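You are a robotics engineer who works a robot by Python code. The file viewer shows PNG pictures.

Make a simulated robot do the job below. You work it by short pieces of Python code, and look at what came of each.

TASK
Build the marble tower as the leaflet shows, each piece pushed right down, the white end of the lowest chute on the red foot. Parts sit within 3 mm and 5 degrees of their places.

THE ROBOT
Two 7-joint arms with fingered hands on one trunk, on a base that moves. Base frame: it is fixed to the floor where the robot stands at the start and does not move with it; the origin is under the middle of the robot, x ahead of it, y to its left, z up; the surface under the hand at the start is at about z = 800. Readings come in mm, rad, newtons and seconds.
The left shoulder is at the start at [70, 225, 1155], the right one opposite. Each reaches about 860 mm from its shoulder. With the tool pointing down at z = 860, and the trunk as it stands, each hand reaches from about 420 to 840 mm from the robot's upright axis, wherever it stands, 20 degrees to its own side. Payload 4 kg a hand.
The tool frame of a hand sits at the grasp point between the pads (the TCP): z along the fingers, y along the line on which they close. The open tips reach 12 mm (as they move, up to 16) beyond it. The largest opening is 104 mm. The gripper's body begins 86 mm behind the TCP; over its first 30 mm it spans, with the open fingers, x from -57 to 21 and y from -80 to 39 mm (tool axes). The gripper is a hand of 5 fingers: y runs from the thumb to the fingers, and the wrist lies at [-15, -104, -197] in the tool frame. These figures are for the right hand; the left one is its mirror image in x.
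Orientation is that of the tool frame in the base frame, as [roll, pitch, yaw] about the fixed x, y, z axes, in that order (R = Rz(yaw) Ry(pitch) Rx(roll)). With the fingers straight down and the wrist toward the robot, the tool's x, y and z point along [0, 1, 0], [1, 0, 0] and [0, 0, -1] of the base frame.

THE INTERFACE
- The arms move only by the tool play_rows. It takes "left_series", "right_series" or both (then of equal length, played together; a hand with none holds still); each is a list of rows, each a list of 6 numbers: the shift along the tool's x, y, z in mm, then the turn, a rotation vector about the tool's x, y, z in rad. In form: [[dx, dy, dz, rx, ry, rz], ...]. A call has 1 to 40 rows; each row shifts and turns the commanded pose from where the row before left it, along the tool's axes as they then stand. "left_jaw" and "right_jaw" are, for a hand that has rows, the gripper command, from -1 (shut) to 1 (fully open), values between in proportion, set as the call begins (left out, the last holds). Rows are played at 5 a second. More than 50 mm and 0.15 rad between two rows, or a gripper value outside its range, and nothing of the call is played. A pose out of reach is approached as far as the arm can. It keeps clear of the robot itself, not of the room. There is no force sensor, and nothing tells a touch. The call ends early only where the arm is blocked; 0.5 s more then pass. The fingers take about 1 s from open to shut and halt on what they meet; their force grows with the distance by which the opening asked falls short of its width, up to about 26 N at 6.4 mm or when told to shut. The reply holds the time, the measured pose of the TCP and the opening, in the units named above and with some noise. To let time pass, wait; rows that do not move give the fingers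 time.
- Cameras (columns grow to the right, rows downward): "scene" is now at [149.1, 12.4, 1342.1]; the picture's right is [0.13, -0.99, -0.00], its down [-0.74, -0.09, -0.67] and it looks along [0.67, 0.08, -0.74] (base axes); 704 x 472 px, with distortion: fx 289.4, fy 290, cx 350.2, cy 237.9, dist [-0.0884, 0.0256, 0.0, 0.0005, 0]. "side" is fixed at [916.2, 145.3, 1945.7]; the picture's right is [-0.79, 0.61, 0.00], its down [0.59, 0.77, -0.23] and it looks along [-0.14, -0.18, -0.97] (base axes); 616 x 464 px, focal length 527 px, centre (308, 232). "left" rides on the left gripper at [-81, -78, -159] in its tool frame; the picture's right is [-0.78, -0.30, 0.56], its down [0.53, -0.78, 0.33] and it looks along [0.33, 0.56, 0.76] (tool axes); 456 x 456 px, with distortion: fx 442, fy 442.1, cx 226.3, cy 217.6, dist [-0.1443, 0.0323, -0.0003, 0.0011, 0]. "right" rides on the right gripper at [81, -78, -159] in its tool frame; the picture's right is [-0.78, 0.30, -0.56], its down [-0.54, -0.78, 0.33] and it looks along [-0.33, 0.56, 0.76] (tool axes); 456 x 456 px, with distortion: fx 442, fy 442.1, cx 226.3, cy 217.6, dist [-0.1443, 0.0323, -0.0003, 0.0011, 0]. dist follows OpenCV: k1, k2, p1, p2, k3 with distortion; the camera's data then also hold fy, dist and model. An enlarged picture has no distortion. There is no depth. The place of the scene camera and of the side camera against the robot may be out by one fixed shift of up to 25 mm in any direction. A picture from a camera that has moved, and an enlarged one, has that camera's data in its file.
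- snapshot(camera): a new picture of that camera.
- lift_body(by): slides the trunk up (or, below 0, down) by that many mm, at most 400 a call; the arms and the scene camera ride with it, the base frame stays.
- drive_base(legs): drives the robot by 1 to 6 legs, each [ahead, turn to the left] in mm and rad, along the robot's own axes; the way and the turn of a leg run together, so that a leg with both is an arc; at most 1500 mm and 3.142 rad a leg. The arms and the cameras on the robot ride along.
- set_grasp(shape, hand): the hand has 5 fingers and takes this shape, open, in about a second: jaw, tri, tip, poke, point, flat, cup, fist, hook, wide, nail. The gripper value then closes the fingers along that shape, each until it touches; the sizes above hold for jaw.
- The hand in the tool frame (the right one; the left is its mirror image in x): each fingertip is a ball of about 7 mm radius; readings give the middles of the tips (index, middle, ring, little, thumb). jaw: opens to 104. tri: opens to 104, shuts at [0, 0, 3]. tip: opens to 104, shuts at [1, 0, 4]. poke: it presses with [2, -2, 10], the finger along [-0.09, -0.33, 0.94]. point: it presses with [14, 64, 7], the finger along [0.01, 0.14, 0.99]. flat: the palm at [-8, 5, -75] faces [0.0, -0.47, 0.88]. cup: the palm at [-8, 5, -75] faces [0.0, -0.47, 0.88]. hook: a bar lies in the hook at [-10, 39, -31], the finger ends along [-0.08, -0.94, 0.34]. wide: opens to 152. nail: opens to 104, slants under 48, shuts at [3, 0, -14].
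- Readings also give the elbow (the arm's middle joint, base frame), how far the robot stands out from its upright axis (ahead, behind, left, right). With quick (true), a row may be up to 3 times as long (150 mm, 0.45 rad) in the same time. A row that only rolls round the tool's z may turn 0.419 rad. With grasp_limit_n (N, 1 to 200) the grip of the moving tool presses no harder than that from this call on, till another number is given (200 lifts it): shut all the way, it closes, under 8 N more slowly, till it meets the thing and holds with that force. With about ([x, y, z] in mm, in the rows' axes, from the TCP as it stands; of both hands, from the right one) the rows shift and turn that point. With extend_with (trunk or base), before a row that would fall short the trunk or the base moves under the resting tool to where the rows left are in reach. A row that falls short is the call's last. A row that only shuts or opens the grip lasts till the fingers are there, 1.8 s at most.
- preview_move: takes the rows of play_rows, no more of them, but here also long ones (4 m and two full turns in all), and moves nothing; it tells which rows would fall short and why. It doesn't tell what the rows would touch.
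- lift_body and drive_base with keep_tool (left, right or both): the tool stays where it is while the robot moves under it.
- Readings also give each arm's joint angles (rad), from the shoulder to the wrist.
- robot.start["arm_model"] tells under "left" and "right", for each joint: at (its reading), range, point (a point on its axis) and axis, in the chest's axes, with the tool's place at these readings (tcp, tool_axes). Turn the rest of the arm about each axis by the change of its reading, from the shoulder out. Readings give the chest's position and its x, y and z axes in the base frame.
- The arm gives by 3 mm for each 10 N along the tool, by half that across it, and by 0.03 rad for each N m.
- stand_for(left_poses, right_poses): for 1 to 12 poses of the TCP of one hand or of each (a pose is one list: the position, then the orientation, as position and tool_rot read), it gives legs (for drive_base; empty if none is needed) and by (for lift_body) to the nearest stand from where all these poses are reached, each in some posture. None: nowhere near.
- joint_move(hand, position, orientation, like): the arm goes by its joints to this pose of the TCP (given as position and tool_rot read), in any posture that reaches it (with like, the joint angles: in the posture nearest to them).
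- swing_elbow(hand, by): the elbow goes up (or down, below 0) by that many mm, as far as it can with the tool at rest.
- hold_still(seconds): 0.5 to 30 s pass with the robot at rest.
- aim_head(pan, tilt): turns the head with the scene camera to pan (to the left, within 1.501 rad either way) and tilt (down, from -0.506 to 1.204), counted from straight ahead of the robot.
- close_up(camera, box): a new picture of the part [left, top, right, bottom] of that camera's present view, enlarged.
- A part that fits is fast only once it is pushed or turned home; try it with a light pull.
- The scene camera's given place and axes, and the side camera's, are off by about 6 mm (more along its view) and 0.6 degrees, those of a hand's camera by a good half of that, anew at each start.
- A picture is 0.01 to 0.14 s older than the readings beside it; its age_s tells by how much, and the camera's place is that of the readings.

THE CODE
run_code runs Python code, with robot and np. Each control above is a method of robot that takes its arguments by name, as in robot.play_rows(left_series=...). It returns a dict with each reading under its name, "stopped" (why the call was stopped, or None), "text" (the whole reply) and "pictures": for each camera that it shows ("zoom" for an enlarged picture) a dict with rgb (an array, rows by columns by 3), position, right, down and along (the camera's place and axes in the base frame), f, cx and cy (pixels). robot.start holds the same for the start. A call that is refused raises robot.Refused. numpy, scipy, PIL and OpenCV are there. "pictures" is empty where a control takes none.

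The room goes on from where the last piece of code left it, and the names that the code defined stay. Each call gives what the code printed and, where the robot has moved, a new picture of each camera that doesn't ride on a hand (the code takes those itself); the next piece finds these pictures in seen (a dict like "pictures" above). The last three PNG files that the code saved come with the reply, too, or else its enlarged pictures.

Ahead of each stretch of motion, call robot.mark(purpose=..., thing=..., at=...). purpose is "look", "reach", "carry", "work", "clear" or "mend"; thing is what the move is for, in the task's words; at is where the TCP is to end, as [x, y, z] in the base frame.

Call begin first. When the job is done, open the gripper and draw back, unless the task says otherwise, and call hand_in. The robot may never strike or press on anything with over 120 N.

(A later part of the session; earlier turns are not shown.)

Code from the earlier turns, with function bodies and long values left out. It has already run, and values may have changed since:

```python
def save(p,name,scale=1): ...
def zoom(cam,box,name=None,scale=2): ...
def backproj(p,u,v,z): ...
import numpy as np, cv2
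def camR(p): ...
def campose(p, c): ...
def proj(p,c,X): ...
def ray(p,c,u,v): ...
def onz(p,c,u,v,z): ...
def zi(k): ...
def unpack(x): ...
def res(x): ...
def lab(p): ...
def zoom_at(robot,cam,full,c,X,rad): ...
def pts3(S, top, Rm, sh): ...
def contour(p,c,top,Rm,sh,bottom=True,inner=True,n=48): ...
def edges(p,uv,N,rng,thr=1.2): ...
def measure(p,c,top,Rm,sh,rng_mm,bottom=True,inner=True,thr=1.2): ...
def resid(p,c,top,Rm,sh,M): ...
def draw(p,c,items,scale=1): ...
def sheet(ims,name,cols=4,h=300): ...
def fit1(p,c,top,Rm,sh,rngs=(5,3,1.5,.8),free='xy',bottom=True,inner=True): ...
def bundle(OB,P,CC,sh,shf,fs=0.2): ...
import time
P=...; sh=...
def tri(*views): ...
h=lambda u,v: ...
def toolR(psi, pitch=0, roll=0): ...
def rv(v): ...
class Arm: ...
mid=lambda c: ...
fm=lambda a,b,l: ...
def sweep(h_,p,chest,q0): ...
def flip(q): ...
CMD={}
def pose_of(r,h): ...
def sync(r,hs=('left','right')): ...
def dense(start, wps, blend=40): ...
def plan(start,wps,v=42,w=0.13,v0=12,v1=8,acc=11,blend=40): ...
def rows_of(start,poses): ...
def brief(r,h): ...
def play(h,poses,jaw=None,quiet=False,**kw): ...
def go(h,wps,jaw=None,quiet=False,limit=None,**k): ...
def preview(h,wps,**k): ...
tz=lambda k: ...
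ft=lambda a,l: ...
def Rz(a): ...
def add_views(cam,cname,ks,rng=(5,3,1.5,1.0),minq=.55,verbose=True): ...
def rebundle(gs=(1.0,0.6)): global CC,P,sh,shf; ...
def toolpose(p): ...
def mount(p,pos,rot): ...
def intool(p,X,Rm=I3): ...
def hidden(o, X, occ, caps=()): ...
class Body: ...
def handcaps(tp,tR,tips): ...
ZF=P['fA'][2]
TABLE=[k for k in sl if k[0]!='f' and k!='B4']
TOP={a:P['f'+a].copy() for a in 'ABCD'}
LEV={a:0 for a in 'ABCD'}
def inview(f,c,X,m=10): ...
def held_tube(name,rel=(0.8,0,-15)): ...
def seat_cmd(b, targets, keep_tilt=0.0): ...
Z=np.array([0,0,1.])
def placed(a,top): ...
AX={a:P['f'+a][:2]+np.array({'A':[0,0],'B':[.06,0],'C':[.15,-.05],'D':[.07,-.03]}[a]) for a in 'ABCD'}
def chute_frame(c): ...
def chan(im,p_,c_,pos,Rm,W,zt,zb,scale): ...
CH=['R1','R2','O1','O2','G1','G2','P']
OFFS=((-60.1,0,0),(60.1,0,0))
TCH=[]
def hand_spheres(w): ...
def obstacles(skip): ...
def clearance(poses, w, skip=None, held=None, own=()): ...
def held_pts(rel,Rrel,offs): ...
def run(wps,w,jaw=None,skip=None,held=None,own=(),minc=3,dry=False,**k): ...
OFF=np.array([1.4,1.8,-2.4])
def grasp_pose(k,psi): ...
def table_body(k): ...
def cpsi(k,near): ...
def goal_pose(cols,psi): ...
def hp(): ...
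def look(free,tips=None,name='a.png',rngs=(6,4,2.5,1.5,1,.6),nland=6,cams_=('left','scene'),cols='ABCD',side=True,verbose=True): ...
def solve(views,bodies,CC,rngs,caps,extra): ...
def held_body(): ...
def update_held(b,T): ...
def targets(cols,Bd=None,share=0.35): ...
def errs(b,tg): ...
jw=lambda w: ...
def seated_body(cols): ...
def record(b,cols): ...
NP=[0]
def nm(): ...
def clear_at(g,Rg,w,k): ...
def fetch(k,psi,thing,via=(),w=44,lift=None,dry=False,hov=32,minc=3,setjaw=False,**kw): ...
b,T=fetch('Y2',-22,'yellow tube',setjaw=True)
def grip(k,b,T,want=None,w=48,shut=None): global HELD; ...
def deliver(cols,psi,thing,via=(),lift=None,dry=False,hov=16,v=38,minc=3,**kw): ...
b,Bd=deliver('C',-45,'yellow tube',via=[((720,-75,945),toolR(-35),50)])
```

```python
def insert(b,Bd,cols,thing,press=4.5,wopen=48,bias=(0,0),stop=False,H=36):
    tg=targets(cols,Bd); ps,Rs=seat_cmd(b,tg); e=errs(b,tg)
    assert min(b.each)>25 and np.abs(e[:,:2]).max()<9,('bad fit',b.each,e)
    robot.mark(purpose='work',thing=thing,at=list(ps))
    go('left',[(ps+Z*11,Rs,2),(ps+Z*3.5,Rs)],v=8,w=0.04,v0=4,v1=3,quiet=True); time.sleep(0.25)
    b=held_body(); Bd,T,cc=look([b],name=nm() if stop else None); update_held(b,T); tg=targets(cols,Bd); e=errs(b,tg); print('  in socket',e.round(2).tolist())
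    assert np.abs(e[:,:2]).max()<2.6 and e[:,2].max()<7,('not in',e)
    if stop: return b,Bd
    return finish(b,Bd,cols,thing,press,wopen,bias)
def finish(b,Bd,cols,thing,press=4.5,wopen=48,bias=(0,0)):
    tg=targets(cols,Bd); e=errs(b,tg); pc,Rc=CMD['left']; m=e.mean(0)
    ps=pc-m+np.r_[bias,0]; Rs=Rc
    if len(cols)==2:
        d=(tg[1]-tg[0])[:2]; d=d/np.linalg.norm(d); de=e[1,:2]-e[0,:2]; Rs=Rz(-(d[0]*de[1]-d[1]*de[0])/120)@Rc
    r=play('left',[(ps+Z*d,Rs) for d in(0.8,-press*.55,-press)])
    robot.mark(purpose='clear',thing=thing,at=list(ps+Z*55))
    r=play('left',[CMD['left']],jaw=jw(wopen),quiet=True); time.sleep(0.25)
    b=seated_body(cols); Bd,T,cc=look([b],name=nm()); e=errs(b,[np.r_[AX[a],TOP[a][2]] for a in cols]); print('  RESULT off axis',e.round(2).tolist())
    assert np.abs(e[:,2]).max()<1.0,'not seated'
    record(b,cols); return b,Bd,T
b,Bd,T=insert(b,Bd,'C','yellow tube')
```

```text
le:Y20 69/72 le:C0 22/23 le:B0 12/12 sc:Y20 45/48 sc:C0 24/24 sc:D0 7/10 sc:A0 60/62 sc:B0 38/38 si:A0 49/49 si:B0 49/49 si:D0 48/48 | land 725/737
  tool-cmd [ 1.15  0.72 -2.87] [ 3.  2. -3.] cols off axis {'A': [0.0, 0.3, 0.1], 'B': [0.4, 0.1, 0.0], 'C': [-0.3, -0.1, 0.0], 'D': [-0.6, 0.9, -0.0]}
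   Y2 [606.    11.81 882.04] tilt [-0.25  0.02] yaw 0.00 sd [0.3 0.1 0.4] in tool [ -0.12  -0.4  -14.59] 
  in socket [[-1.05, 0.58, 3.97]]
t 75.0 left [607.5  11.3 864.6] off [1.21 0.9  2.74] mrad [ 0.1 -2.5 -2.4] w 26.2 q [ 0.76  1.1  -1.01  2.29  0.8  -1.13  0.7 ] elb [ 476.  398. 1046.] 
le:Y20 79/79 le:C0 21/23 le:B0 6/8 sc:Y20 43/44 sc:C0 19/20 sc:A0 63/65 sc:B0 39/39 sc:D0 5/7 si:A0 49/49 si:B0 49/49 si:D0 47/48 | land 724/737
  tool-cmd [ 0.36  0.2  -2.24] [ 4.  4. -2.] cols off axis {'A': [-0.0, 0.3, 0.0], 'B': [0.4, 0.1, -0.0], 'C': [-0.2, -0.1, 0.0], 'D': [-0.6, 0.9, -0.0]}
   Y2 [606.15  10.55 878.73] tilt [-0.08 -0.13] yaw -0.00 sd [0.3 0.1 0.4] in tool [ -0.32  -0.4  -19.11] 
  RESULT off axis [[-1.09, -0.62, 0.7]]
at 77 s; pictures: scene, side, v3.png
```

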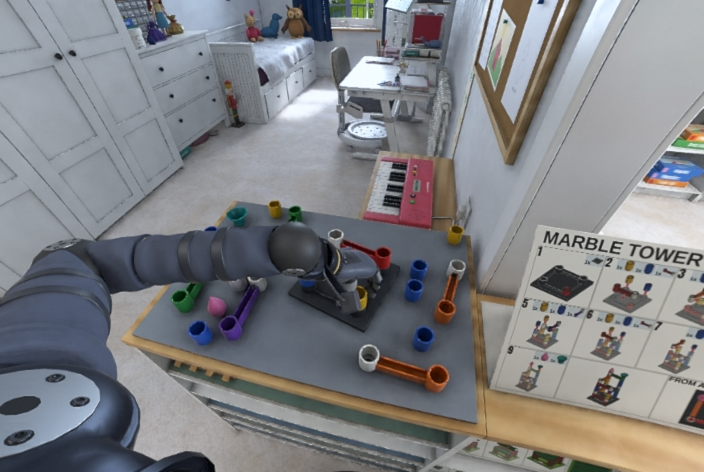

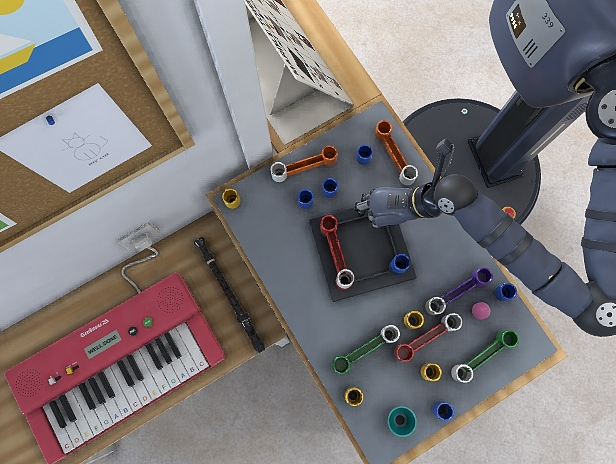

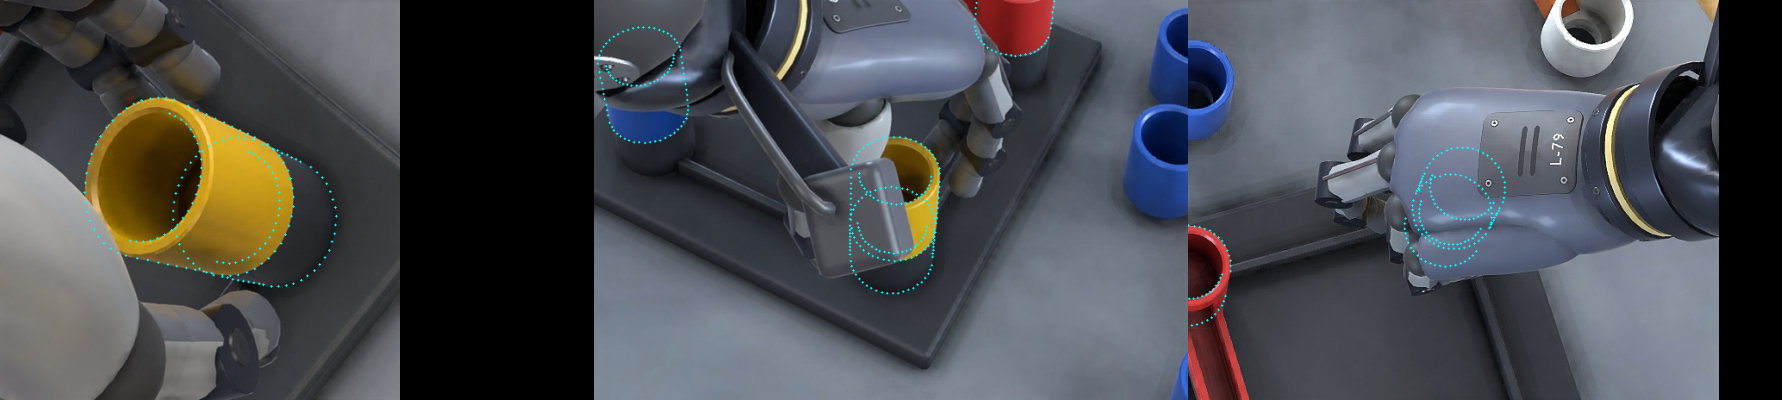

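```python
robot.mark(purpose='work',thing='yellow tube',at=list(CMD['left'][0]+Z*3.5))
pc,Rc=CMD['left']
r=play('left',[(pc,Rc)],jaw=-1,grasp_limit_n=1)
time.sleep(0.2)
b=Body('Y2',TOP['C'],sp=(2,2,2),sr=(.05,.05,1e-4),shape=sh); LEV['C']=0; keepC=TOP['C'].copy(); TOP['C']=np.r_[AX['C'],ZF]
Bd,T,cc=look([b],name=None)
r=play('left',[(pc+Z*d,Rc) for d in(1.5,3.5)]); time.sleep(0.3)
b=Body('Y2',keepC+Z,sp=(2,2,3),sr=(.05,.05,1e-4),shape=sh); Bd,T,cc=look([b],name=nm())
```

```text
t 77.8 left [607.   10.6 861.1] off [ 0.71  0.2  -0.76] mrad [ 3.8  1.2 -0.4] w 29.0 q [ 0.76  1.1  -1.01  2.28  0.79 -1.13  0.7 ] elb [ 476.  397. 1043.] 
le:Y20 69/72 le:C0 19/19 le:B0 9/9 sc:Y20 41/44 sc:C0 19/20 sc:D0 3/8 sc:A0 66/66 sc:B0 38/38 si:A0 49/49 si:B0 49/49 si:D0 47/48 | land 725/738
  tool-cmd [ 0.41  0.19 -2.06] [ 4.  3. -2.] cols off axis {'A': [-0.0, 0.3, 0.1], 'B': [0.4, 0.1, -0.0], 'C': [-0.2, -0.1, -0.0], 'D': [-0.6, 0.9, 0.0]}
   Y2 [605.74  11.   878.81] tilt [-0.15 -0.12] yaw -0.00 sd [0.3 0.1 0.4] in tool [ -0.31  -1.04 -19.01] 
t 78.6 left [607.2   9.2 866.9] off [ 0.91 -1.2   1.54] mrad [ 3.1  1.9 -0.4] w 27.2 q [ 0.77  1.1  -1.01  2.29  0.81 -1.14  0.69] elb [ 477.  398. 1042.] 
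le:Y20 70/71 le:C0 18/20 le:B0 9/9 sc:Y20 44/44 sc:C0 23/24 sc:D0 7/10 sc:A0 61/61 sc:B0 38/38 si:A0 49/49 si:B0 49/49 si:D0 47/48 | land 777/788
  tool-cmd [ 0.31  0.11 -1.67] [ 4.  3. -3.] cols off axis {'A': [-0.0, 0.3, 0.1], 'B': [0.4, 0.1, -0.0], 'C': [-0.2, -0.1, -0.0], 'D': [-0.6, 0.9, 0.0]}
   Y2 [605.8   10.31 882.34] tilt [-0.55 -0.44] yaw -0.00 sd [0.3 0.1 0.4] in tool [ -0.62  -0.49 -18.65]
at 79 s; pictures: scene, side, v4.png
```

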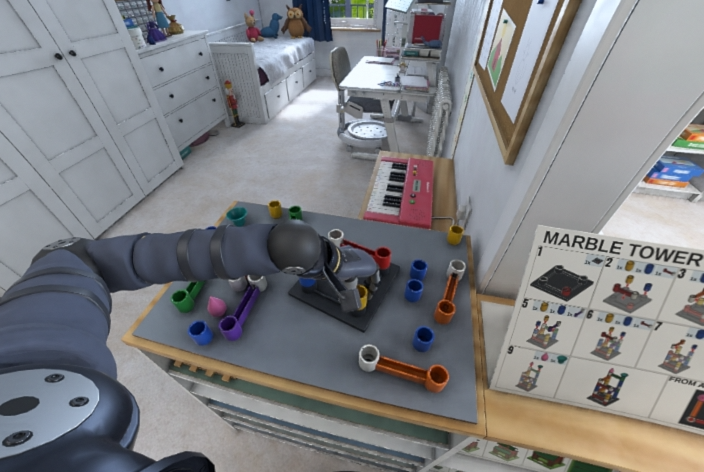

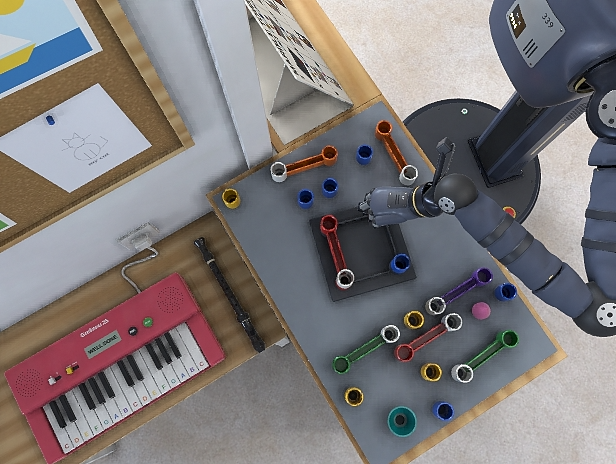

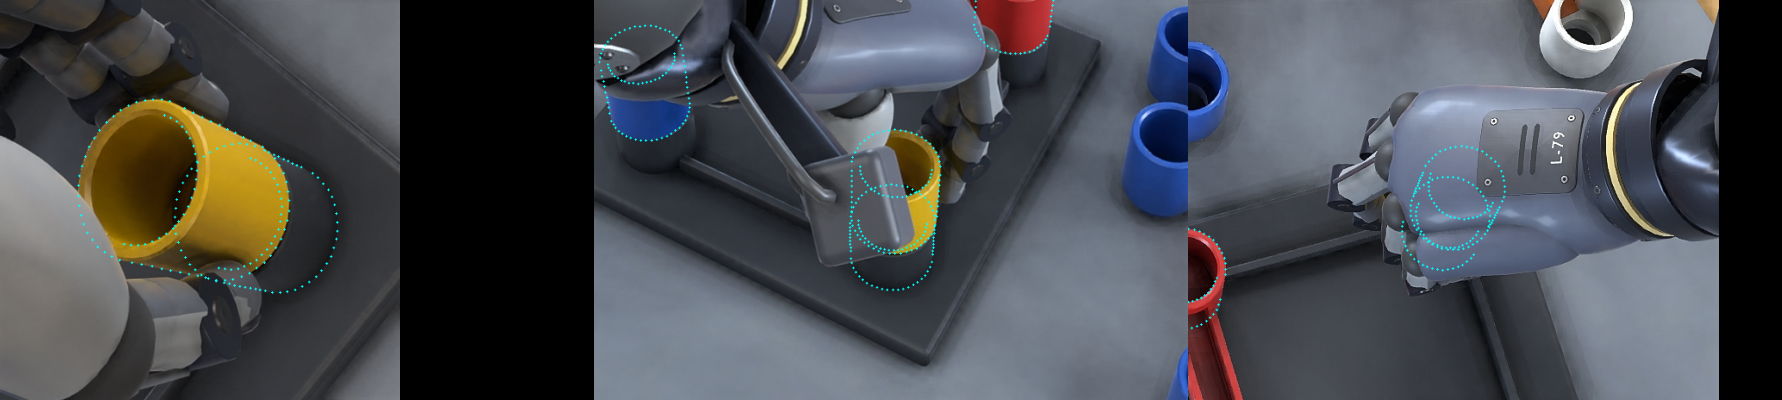

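```python
r=play('left',[CMD['left']],jaw=jw(23),grasp_limit_n=200,quiet=True)
HELD.update(k='Y2'); update_held(b,T)
def seated_body(cols,sz=2):
    if len(cols)==1: return Body(HELD['k'],np.r_[AX[cols],TOP[cols][2]+36],sp=(2,2,sz),sr=(.05,.05,1e-4),shape=sh)
    d=AX[cols[1]]-AX[cols[0]]
    return Body(HELD['k'],np.r_[(AX[cols[0]]+AX[cols[1]])/2,TOP[cols[0]][2]+36],Rz(np.arctan2(d[1],d[0])),OFFS,sp=(2,2,sz),sr=(.05,.05,.03),shape=sh)
b,Bd,T=finish(b,Bd,'C','yellow tube',bias=(-0.3,0))
```

```text
t 80.6 left [608.7  11.4 860.6] off [1.62 0.37 4.07] mrad [-2.7  0.3 -3.4] w 27.1 q [ 0.78  1.12 -1.04  2.28  0.79 -1.11  0.7 ] elb [ 477.  395. 1048.] 
le:Y20 76/77 le:C0 24/27 le:B0 10/10 sc:Y20 43/46 sc:C0 22/23 sc:A0 63/66 sc:B0 44/44 sc:D0 5/6 si:A0 49/49 si:B0 49/49 si:D0 47/48 | land 726/737
  tool-cmd [ 1.14  1.53 -1.26] [ 4.  4. -2.] cols off axis {'A': [-0.0, 0.3, 0.1], 'B': [0.4, 0.1, -0.0], 'C': [-0.2, -0.1, 0.0], 'D': [-0.6, 0.9, -0.0]}
   Y2 [607.02  11.54 878.69] tilt [-0.14 -0.13] yaw -0.00 sd [0.3 0.1 0.4] in tool [ -1.48  -0.24 -23.43] 
  RESULT off axis [[-0.18, 0.38, 0.66]]
at 82 s; pictures: scene, side, v5.png
```

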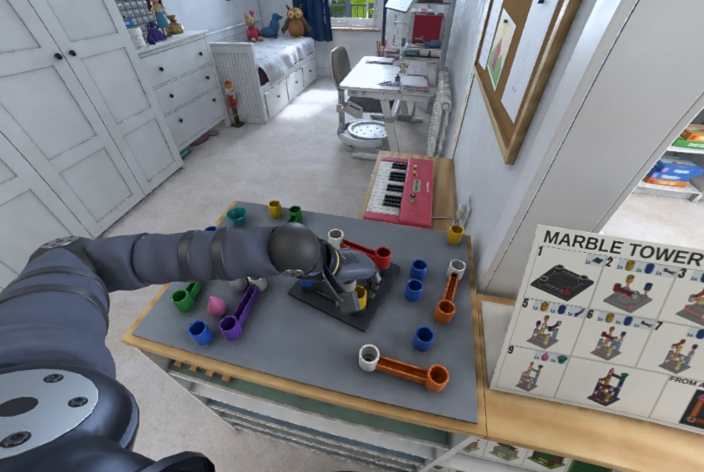

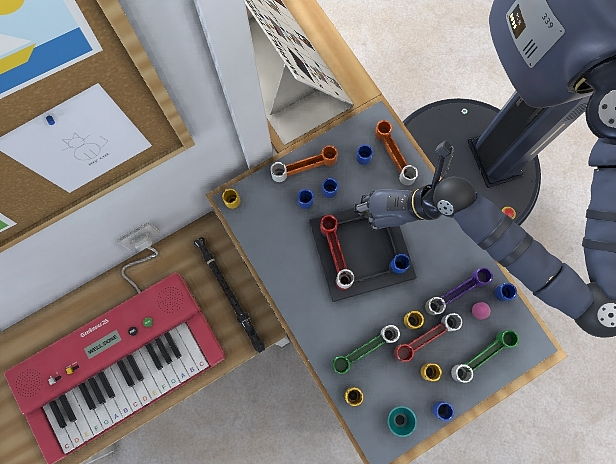

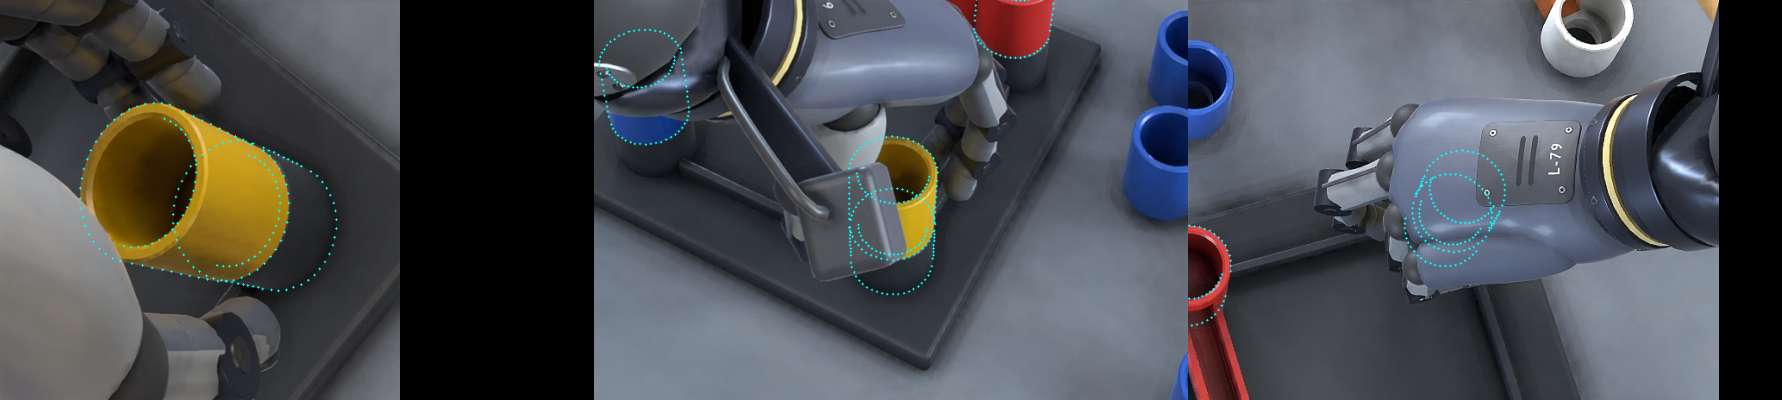

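```python
def grasp_pose(k,psi):
    R_=toolR(psi)
    if k in CH: return chute_frame(k)[0]-R_@[0.8,-.5,-22]-OFF,R_
    return P[k]-R_@[0,-.4,-15]-OFF,R_
for psi in(-40,-50,-60,-70): print('Y1',psi,clear_at(*grasp_pose('Y1',psi),48,'Y1'))
for psi in(-30,-45,-60,-75,-90): print('B1',psi,clear_at(*grasp_pose('B1',psi),48,'B1'))
print('O1',clear_at(*grasp_pose('O1',cpsi('O1',-100)),36,'O1'))
fetch('Y1',-55,'yellow tube',w=48,via=[((720,-90,935),toolR(-50),50)],dry=True)
```

```text
Y1 -40 [(-3.2, 'wall', 2), (62.4, 'O1w', 2), (71.9, 'O1', 2)]
Y1 -50 [(11.7, 'wall', 1), (67.8, 'O1w', 2), (77.3, 'O1', 2)]
Y1 -60 [(9.1, 'wall', 2), (74.0, 'O1w', 2), (83.4, 'O1', 2)]
Y1 -70 [(7.8, 'wall', 2), (80.7, 'O1w', 2), (90.0, 'O1', 2)]
B1 -30 [(-4.4, 'B2', 2), (30.5, 'B', 2), (33.7, 'O1w', 2)]
B1 -45 [(4.3, 'B2', 2), (24.8, 'O1w', 2), (29.5, 'B', 2)]
B1 -60 [(14.4, 'B2', 2), (19.3, 'O1w', 2), (19.7, 'B', 2)]
B1 -75 [(12.7, 'B', 2), (18.8, 'O1w', 2), (24.7, 'B2', 2)]
B1 -90 [(10.2, 'B', 2), (18.9, 'O1w', 2), (22.8, 'O1', 2)]
O1 [(15.1, 'wall', 1), (25.3, 'B1', 2), (25.7, 'B2', 2)]
at grasp [(10.2, 'wall', 1), (70.9, 'O1w', 2), (80.3, 'O1', 2)]
13 rows, clearance [(4.8, 'C', 2), (10.2, 'wall', 13), (38.4, 'B', 4), (55.9, 'ch1', 4), (65.6, 'B2', 1)]
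at 82 s; pictures: scene, side
```

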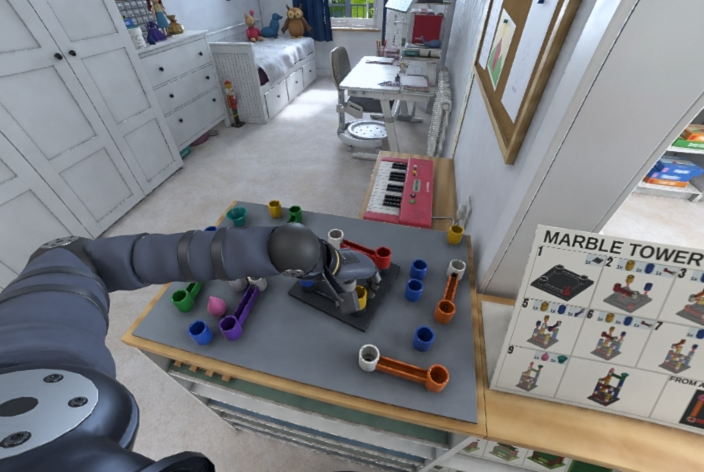

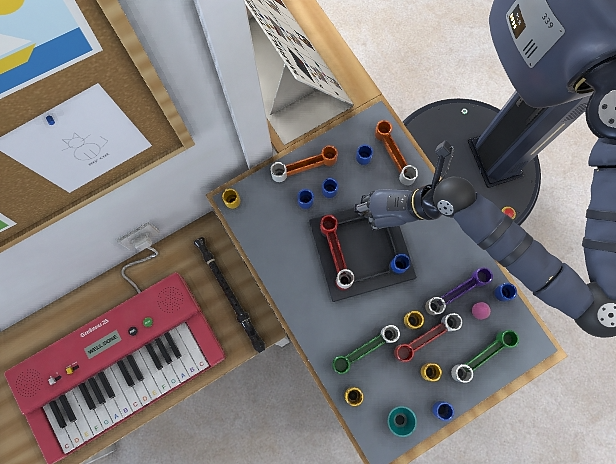

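```python
def fetch(k,psi,thing,via=(),w=48,lift=None,dry=False,hov=32,minc=3,setjaw=False,pre=38,**kw):
    if k in CH: psi=cpsi(k,psi)
    g,Rg=grasp_pose(k,psi); c0,R0=CMD['left']
    top=max(t[2] for t in TOP.values()); zs=lift or top+46
    wps=[(np.r_[c0[:2],zs],R0,20)]+list(via)+[(g+Z*(hov+pre),Rg,30),(g+Z*hov,Rg)]
    print('at grasp',clear_at(g,Rg,w,k))
    if dry: run(wps,w,skip=k,dry=True,**kw); return
    robot.mark(purpose='reach',thing=thing,at=list(g))
    run(wps,w,jaw=jw(w) if setjaw else None,skip=k,minc=minc,**kw); time.sleep(0.3)
    b=table_body(k); Bd,T,cc=look([b],name=nm())
    return b,T
b,T=fetch('Y1',-55,'yellow tube',w=48,via=[((720,-90,935),toolR(-50),50)],v=38)
```

```text
at grasp [(10.2, 'wall', 1), (70.9, 'O1w', 2), (80.3, 'O1', 2)]
14 rows, clearance [(5.1, 'C', 1), (10.2, 'wall', 14), (44.3, 'B', 5), (61.7, 'ch1', 5), (65.5, 'B2', 1)]
t 85.4 left [ 845.9 -221.   868.4] off [-1.24  0.24 -0.03] mrad [ 2.5 -0.7 -1.9] w 48.7 q [ 1.25  0.13 -1.03  0.69  1.1  -0.98 -0.19] elb [ 572.   86. 1062.] 
le:Y10 87/87 sc:Y10 70/73 sc:A0 2/7 sc:B0 64/66 sc:C0 66/66 sc:D0 21/22 si:Y10 18/19 si:A0 49/49 si:B0 49/49 si:D0 48/48 | land 497/504
  tool-cmd [ 0.38  0.3  -1.8 ] [ 4.  1. -2.] cols off axis {'A': [-0.1, 0.4, -0.0], 'B': [0.4, 0.1, -0.0], 'C': [0.1, 0.5, 0.1], 'D': [-0.6, 0.8, 0.0]}
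   Y1 [ 848.25 -219.07  849.04] tilt [-0.01  0.01] yaw 0.00 sd [0.2 0.2 0.1] in tool [ 1.65 -1.04 17.6 ]
at 85 s; pictures: scene, side, v6.png
```

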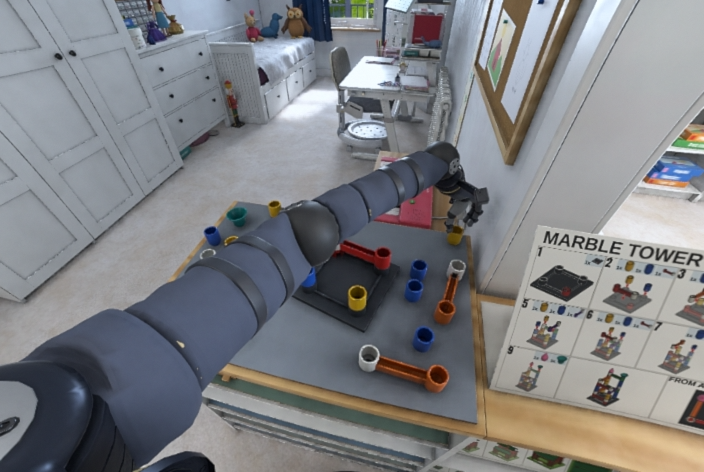

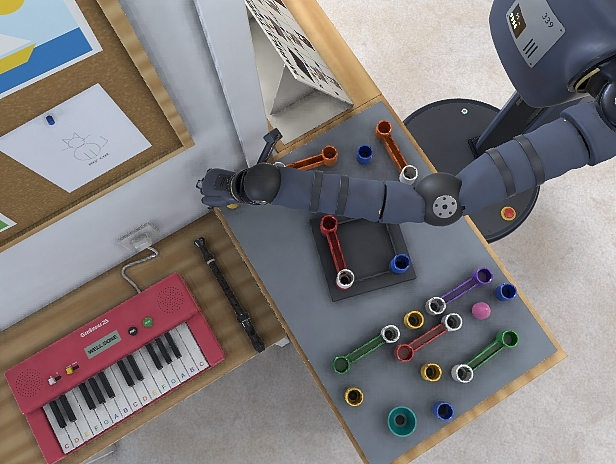

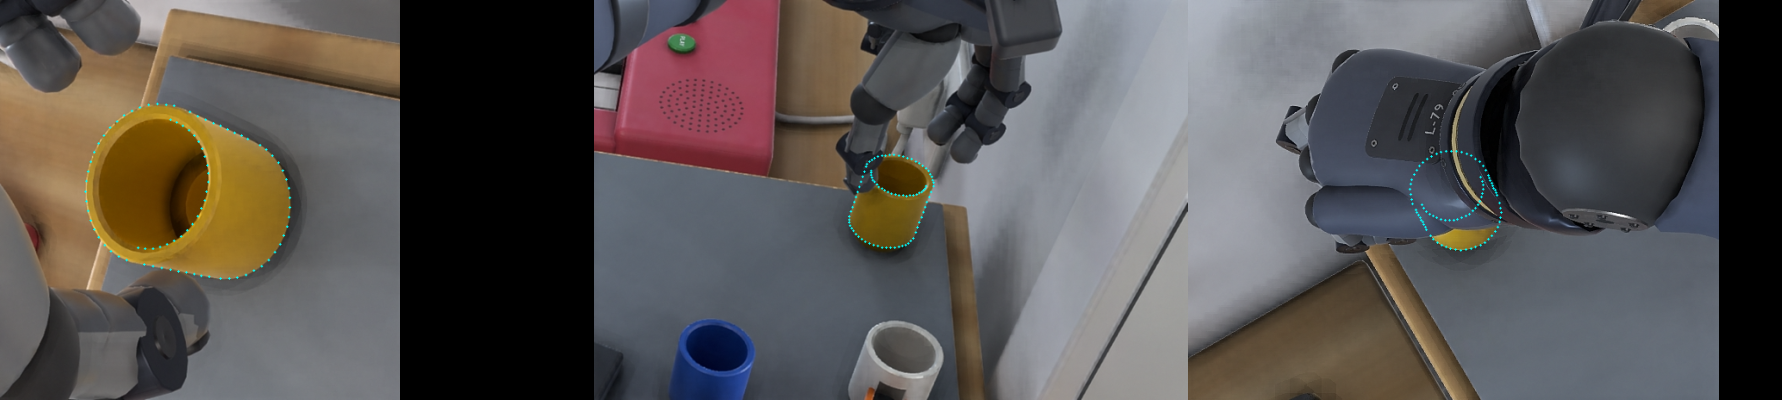

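```python
grip('Y1',b,T,want=(0,-.4,-14),shut=21)
b,Bd=deliver('A',-35,'yellow tube',via=[((810,-90,945),toolR(-48),50)])
b,Bd=insert(b,Bd,'A','yellow tube',stop=True)
```

```text
grip clearance [(10.8, 'wall', 1), (72.1, 'O1w', 3), (81.5, 'O1', 3)]
t 87.7 left [ 847.1 -220.   836. ] off [-1.   -0.3  -0.84] mrad [ 2.5 -0.7  0.1] w 26.2 q [ 1.21  0.1  -1.02  0.62  1.1  -0.93 -0.24] elb [ 566.   77. 1051.] 
  tips [[-9.5, 20.4, 3.7], [7.8, 20.2, 3.6], [-0.1, -20.3, 2.2]]
13 rows, clearance [(9.4, 'held:A', 13), (16.5, 'wall', 2), (24.9, 'held:ch1', 13), (29.6, 'A', 13), (45.4, 'ch1', 13)]
t 90.8 left [763.1  78.4 918. ] off [ 0.17  2.18 -0.43] mrad [ 2.6  0.2 -2.9] w 25.9 q [ 0.94  1.1  -0.9   1.83  1.1  -1.13  0.38] elb [ 494.  390. 1067.] 
le:Y10 61/63 le:A0 42/43 sc:Y10 57/62 sc:A0 43/51 sc:B0 64/66 sc:C0 66/66 sc:D0 66/66 si:B0 49/49 si:C0 65/66 | land 576/596
  tool-cmd [-0.26  3.   -2.52] [ 3.  1. -6.] cols off axis {'A': [-0.2, 0.4, 0.0], 'B': [0.4, 0.1, 0.1], 'C': [-0.0, 0.6, 0.1], 'D': [-0.4, 0.9, 0.0]}
   Y1 [765.65  80.28 931.55] tilt [ 0.61 -1.14] yaw 0.01 sd [0.4 0.2 0.4] in tool [  2.61   1.8  -15.64] 
[[ 1.33  2.6  17.49]]
le:Y10 58/59 le:A0 11/14 le:B0 37/39 sc:Y10 60/64 sc:A0 26/31 sc:B0 63/66 sc:C0 66/66 sc:D0 66/66 si:B0 49/49 si:C0 63/66 | land 588/613
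  tool-cmd [ 1.46  1.93 -2.36] [ 6.  0. -6.] cols off axis {'A': [0.4, 0.1, 0.0], 'B': [0.3, 0.0, -0.0], 'C': [-0.0, 0.6, 0.1], 'D': [-0.4, 0.9, 0.0]}
   Y1 [765.61  77.27 917.65] tilt [-0.    0.09] yaw 0.00 sd [0.3 0.2 0.3] in tool [  2.57   1.82 -15.5 ] 
  in socket [[1.48, -1.07, 3.62]]
at 92 s; pictures: scene, side, v7.png, v8.png
```

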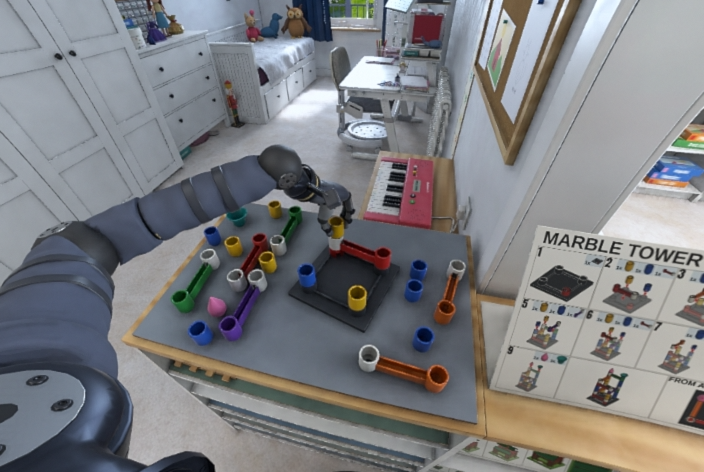

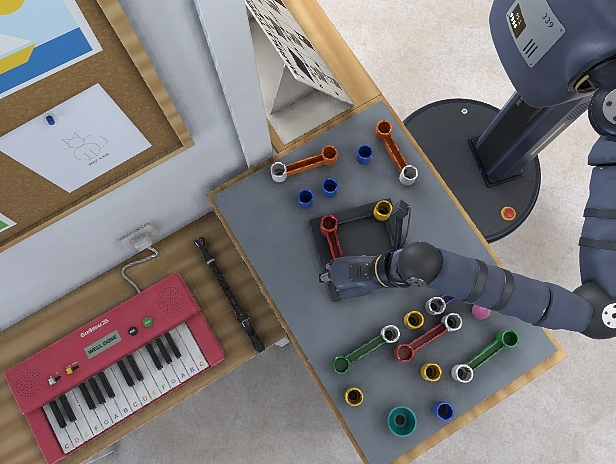

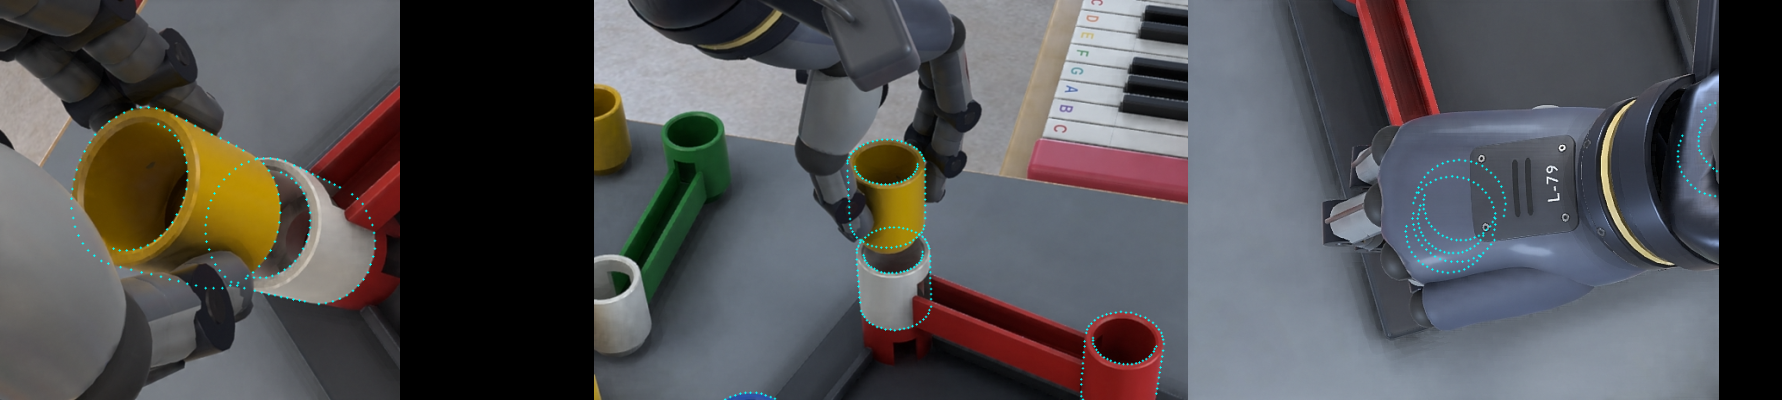

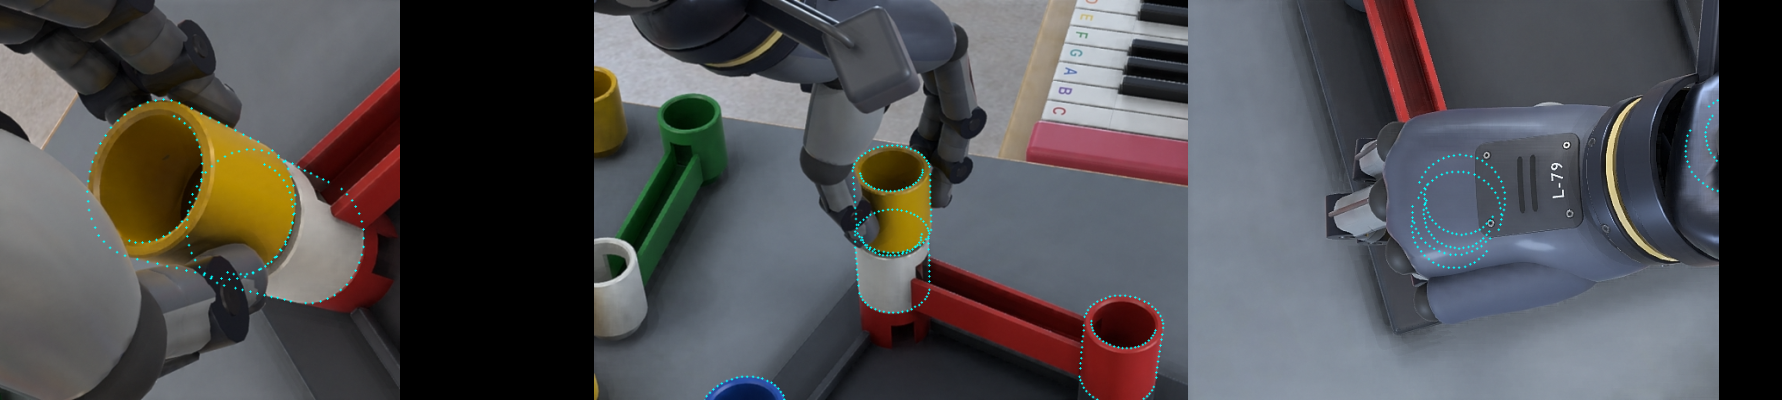

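```python
tg=targets('A',Bd); e=errs(b,tg); pc,Rs=CMD['left']; ps=pc-e[0]+[0,0.3,0]
r=play('left',[(ps+Z*d,Rs) for d in(1,-4,-9,-13,-16,-16)]); time.sleep(0.2)
b=seated_body('A'); Bd,T,cc=look([b],name=None); slip=HELD['rel'][2]-(T[1].T@(b.pose()[0]-T[0]))[2]; print('slip',slip)
r=play('left',[(ps+Z*d,Rs) for d in(-10,-3-slip*.7,2.2-max(slip-1,0))]); time.sleep(0.3)
b=seated_body('A',3); Bd,T,cc=look([b],name=nm()); update_held(b,T); print(errs(b,tg))
```

```text
t 93.1 left [761.   74.1 898.6] off [ 1.14 -1.35 13.72] mrad [ -5.3 -16.4  -5.7] w 28.2 q [ 0.9   1.11 -0.93  1.83  1.06 -1.02  0.4 ] elb [ 488.  394. 1066.] 
le:Y10 58/59 le:A0 5/6 le:B0 40/41 sc:Y10 60/62 sc:A0 8/10 sc:B0 64/66 sc:C0 66/66 sc:D0 66/66 si:B0 49/49 si:C0 66/66 | land 575/611
  tool-cmd [ 1.21 -0.21 11.27] [ -6. -15.  -8.] cols off axis {'A': [-0.2, -0.1, -0.0], 'B': [0.5, -0.1, 0.0], 'C': [0.1, 0.6, 0.1], 'D': [-0.3, 0.8, 0.0]}
   Y1 [763.9   77.07 913.94] tilt [-0.53 -0.11] yaw -0.00 sd [0.3 0.2 0.3] in tool [  3.02   1.88 -17.76] 
slip 2.2538068581952047
t 94.2 left [761.5  73.4 900.7] off [ 1.64 -2.05 -1.13] mrad [ 1.8  0.6 -6.8] w 25.9 q [ 0.92  1.11 -0.93  1.83  1.08 -1.06  0.4 ] elb [ 490.  392. 1067.] 
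le:Y10 59/59 le:A0 4/6 le:B0 39/41 sc:Y10 61/62 sc:A0 10/12 sc:B0 64/66 sc:C0 66/66 sc:D0 66/66 si:B0 49/49 si:C0 66/66 | land 588/619
  tool-cmd [ 1.36 -0.07 -2.92] [ 2.  2. -7.] cols off axis {'A': [-0.2, -0.0, -0.0], 'B': [0.4, -0.0, 0.1], 'C': [0.0, 0.6, 0.1], 'D': [-0.4, 0.8, 0.0]}
   Y1 [764.4   77.22 915.42] tilt [0.7 0. ] yaw -0.00 sd [0.3 0.2 0.3] in tool [  3.19   1.82 -16.51] 
[[-0.17 -1.06  1.38]]
at 94 s; pictures: scene, side, v9.png
```

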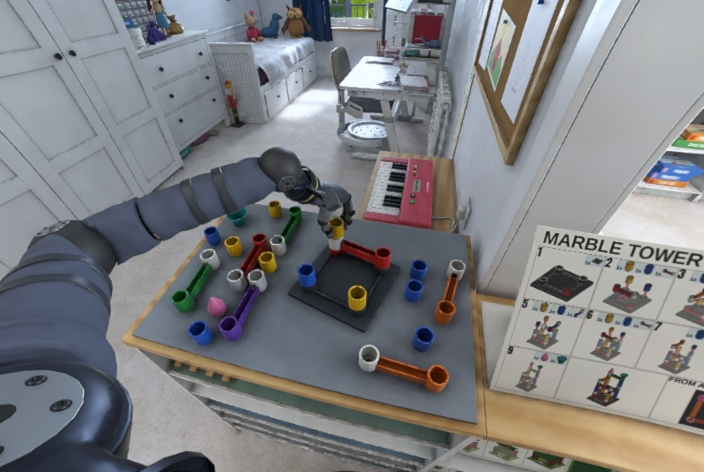

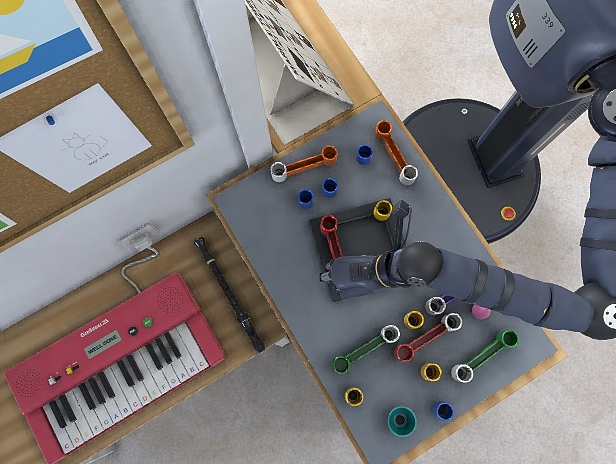

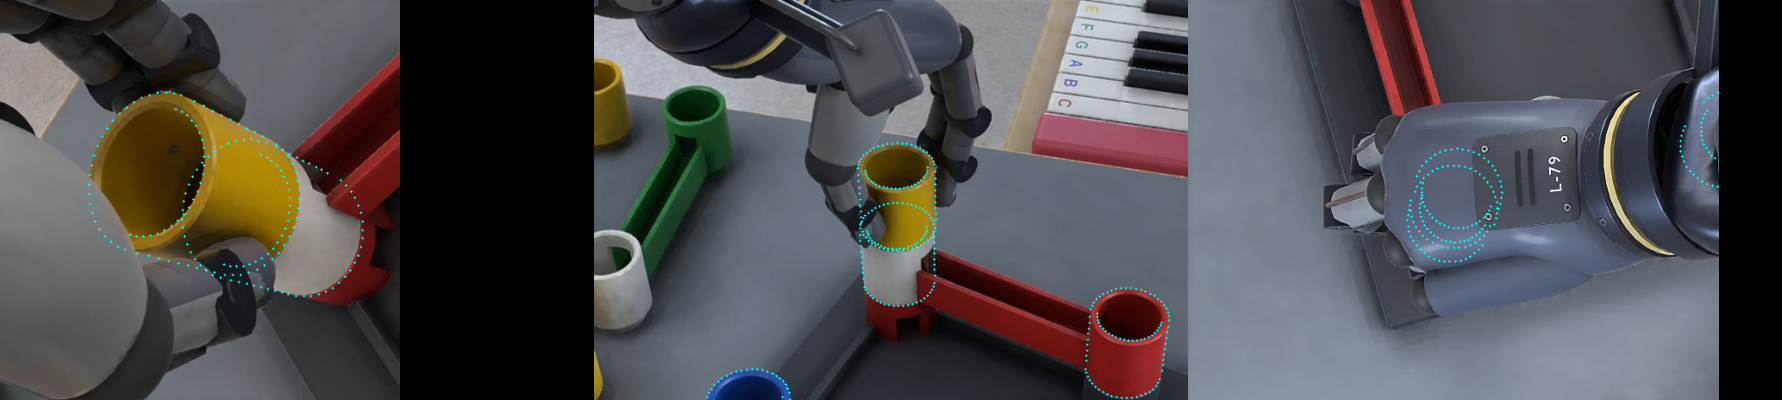

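```python
PRI=np.array([1.3,1.2])
def update_held(b,T):
    p_,R_=b.pose(); HELD['rel']=T[1].T@(p_-T[0]); HELD['R']=T[1].T@R_; HELD['off']=(T[0]-CMD['left'][0])
def insert(b,Bd,cols,thing,press=4.5,wopen=48,bias=(0,0),stop=False):
    tg=targets(cols,Bd); ps,Rs=seat_cmd(b,tg); e=errs(b,tg); ps[:2]-=0.7*(PRI-HELD['off'][:2])
    assert min(b.each)>25 and np.abs(e[:,:2]).max()<9,('bad fit',b.each,e)
    robot.mark(purpose='work',thing=thing,at=list(ps))
    go('left',[(ps+Z*11,Rs,2),(ps+Z*4,Rs)],v=8,w=0.04,v0=4,v1=3,quiet=True); time.sleep(0.25)
    b=held_body(); Bd,T,cc=look([b],name=nm() if stop else None); update_held(b,T); tg=targets(cols,Bd); e=errs(b,tg); print('  in socket',e.round(2).tolist())
    assert np.abs(e[:,:2]).max()<2.6 and e[:,2].max()<7,('not in',e)
    if stop: return b,Bd
    return finish(b,Bd,cols,thing,press,wopen,bias)
def finish(b,Bd,cols,thing,press=4.5,wopen=48,bias=(0,0)):
    tg=targets(cols,Bd); e=errs(b,tg); pc,Rc=CMD['left']; m=e.mean(0)
    ps=pc-m+np.r_[np.array(bias)-0.5*(PRI-HELD['off'][:2]),0]; Rs=Rc
    if len(cols)==2:
        d=(tg[1]-tg[0])[:2]; d=d/np.linalg.norm(d); de=e[1,:2]-e[0,:2]; Rs=Rz(-(d[0]*de[1]-d[1]*de[0])/120)@Rc
    r=play('left',[(ps+Z*d,Rs) for d in(min(1.5,m[2]*.6),-press*.45,-press)])
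    robot.mark(purpose='clear',thing=thing,at=list(ps+Z*55))
    r=play('left',[CMD['left']],jaw=jw(wopen),quiet=True); time.sleep(0.25)
    b=seated_body(cols); Bd,T,cc=look([b],name=nm()); e=errs(b,[np.r_[AX[a],TOP[a][2]] for a in cols]); print('  RESULT off axis',e.round(2).tolist())
    assert np.abs(e[:,2]).max()<1.2,'not seated'
    record(b,cols); return b,Bd,T
update_held(b,T)
robot.mark(purpose='work',thing='yellow tube',at=list(CMD['left'][0]))
b,Bd,T=finish(b,Bd,'A','yellow tube')
```

```text
t 95.2 left [760.7  74.9 898.1] off [ 0.82 -0.93  2.16] mrad [ 0.2 -6.8 -4.8] w 26.4 q [ 0.91  1.11 -0.93  1.83  1.07 -1.04  0.4 ] elb [ 488.  393. 1065.] 
le:Y10 70/72 le:A0 15/16 le:B0 40/41 sc:Y10 73/78 sc:A0 8/10 sc:B0 64/66 sc:C0 66/66 sc:D0 66/66 si:B0 49/49 si:C0 66/66 | land 572/591
  tool-cmd [ 1.12  1.03 -3.51] [ 3.  2. -7.] cols off axis {'A': [0.2, 0.1, -0.0], 'B': [0.3, 0.1, 0.1], 'C': [0.0, 0.6, 0.1], 'D': [-0.4, 0.9, 0.0]}
   Y1 [764.33  79.26 914.15] tilt [-0.36 -0.12] yaw -0.00 sd [0.3 0.1 0.3] in tool [  3.69   1.7  -21.73] 
  RESULT off axis [[0.55, 1.09, 0.12]]
at 97 s; pictures: scene, side, v10.png
```

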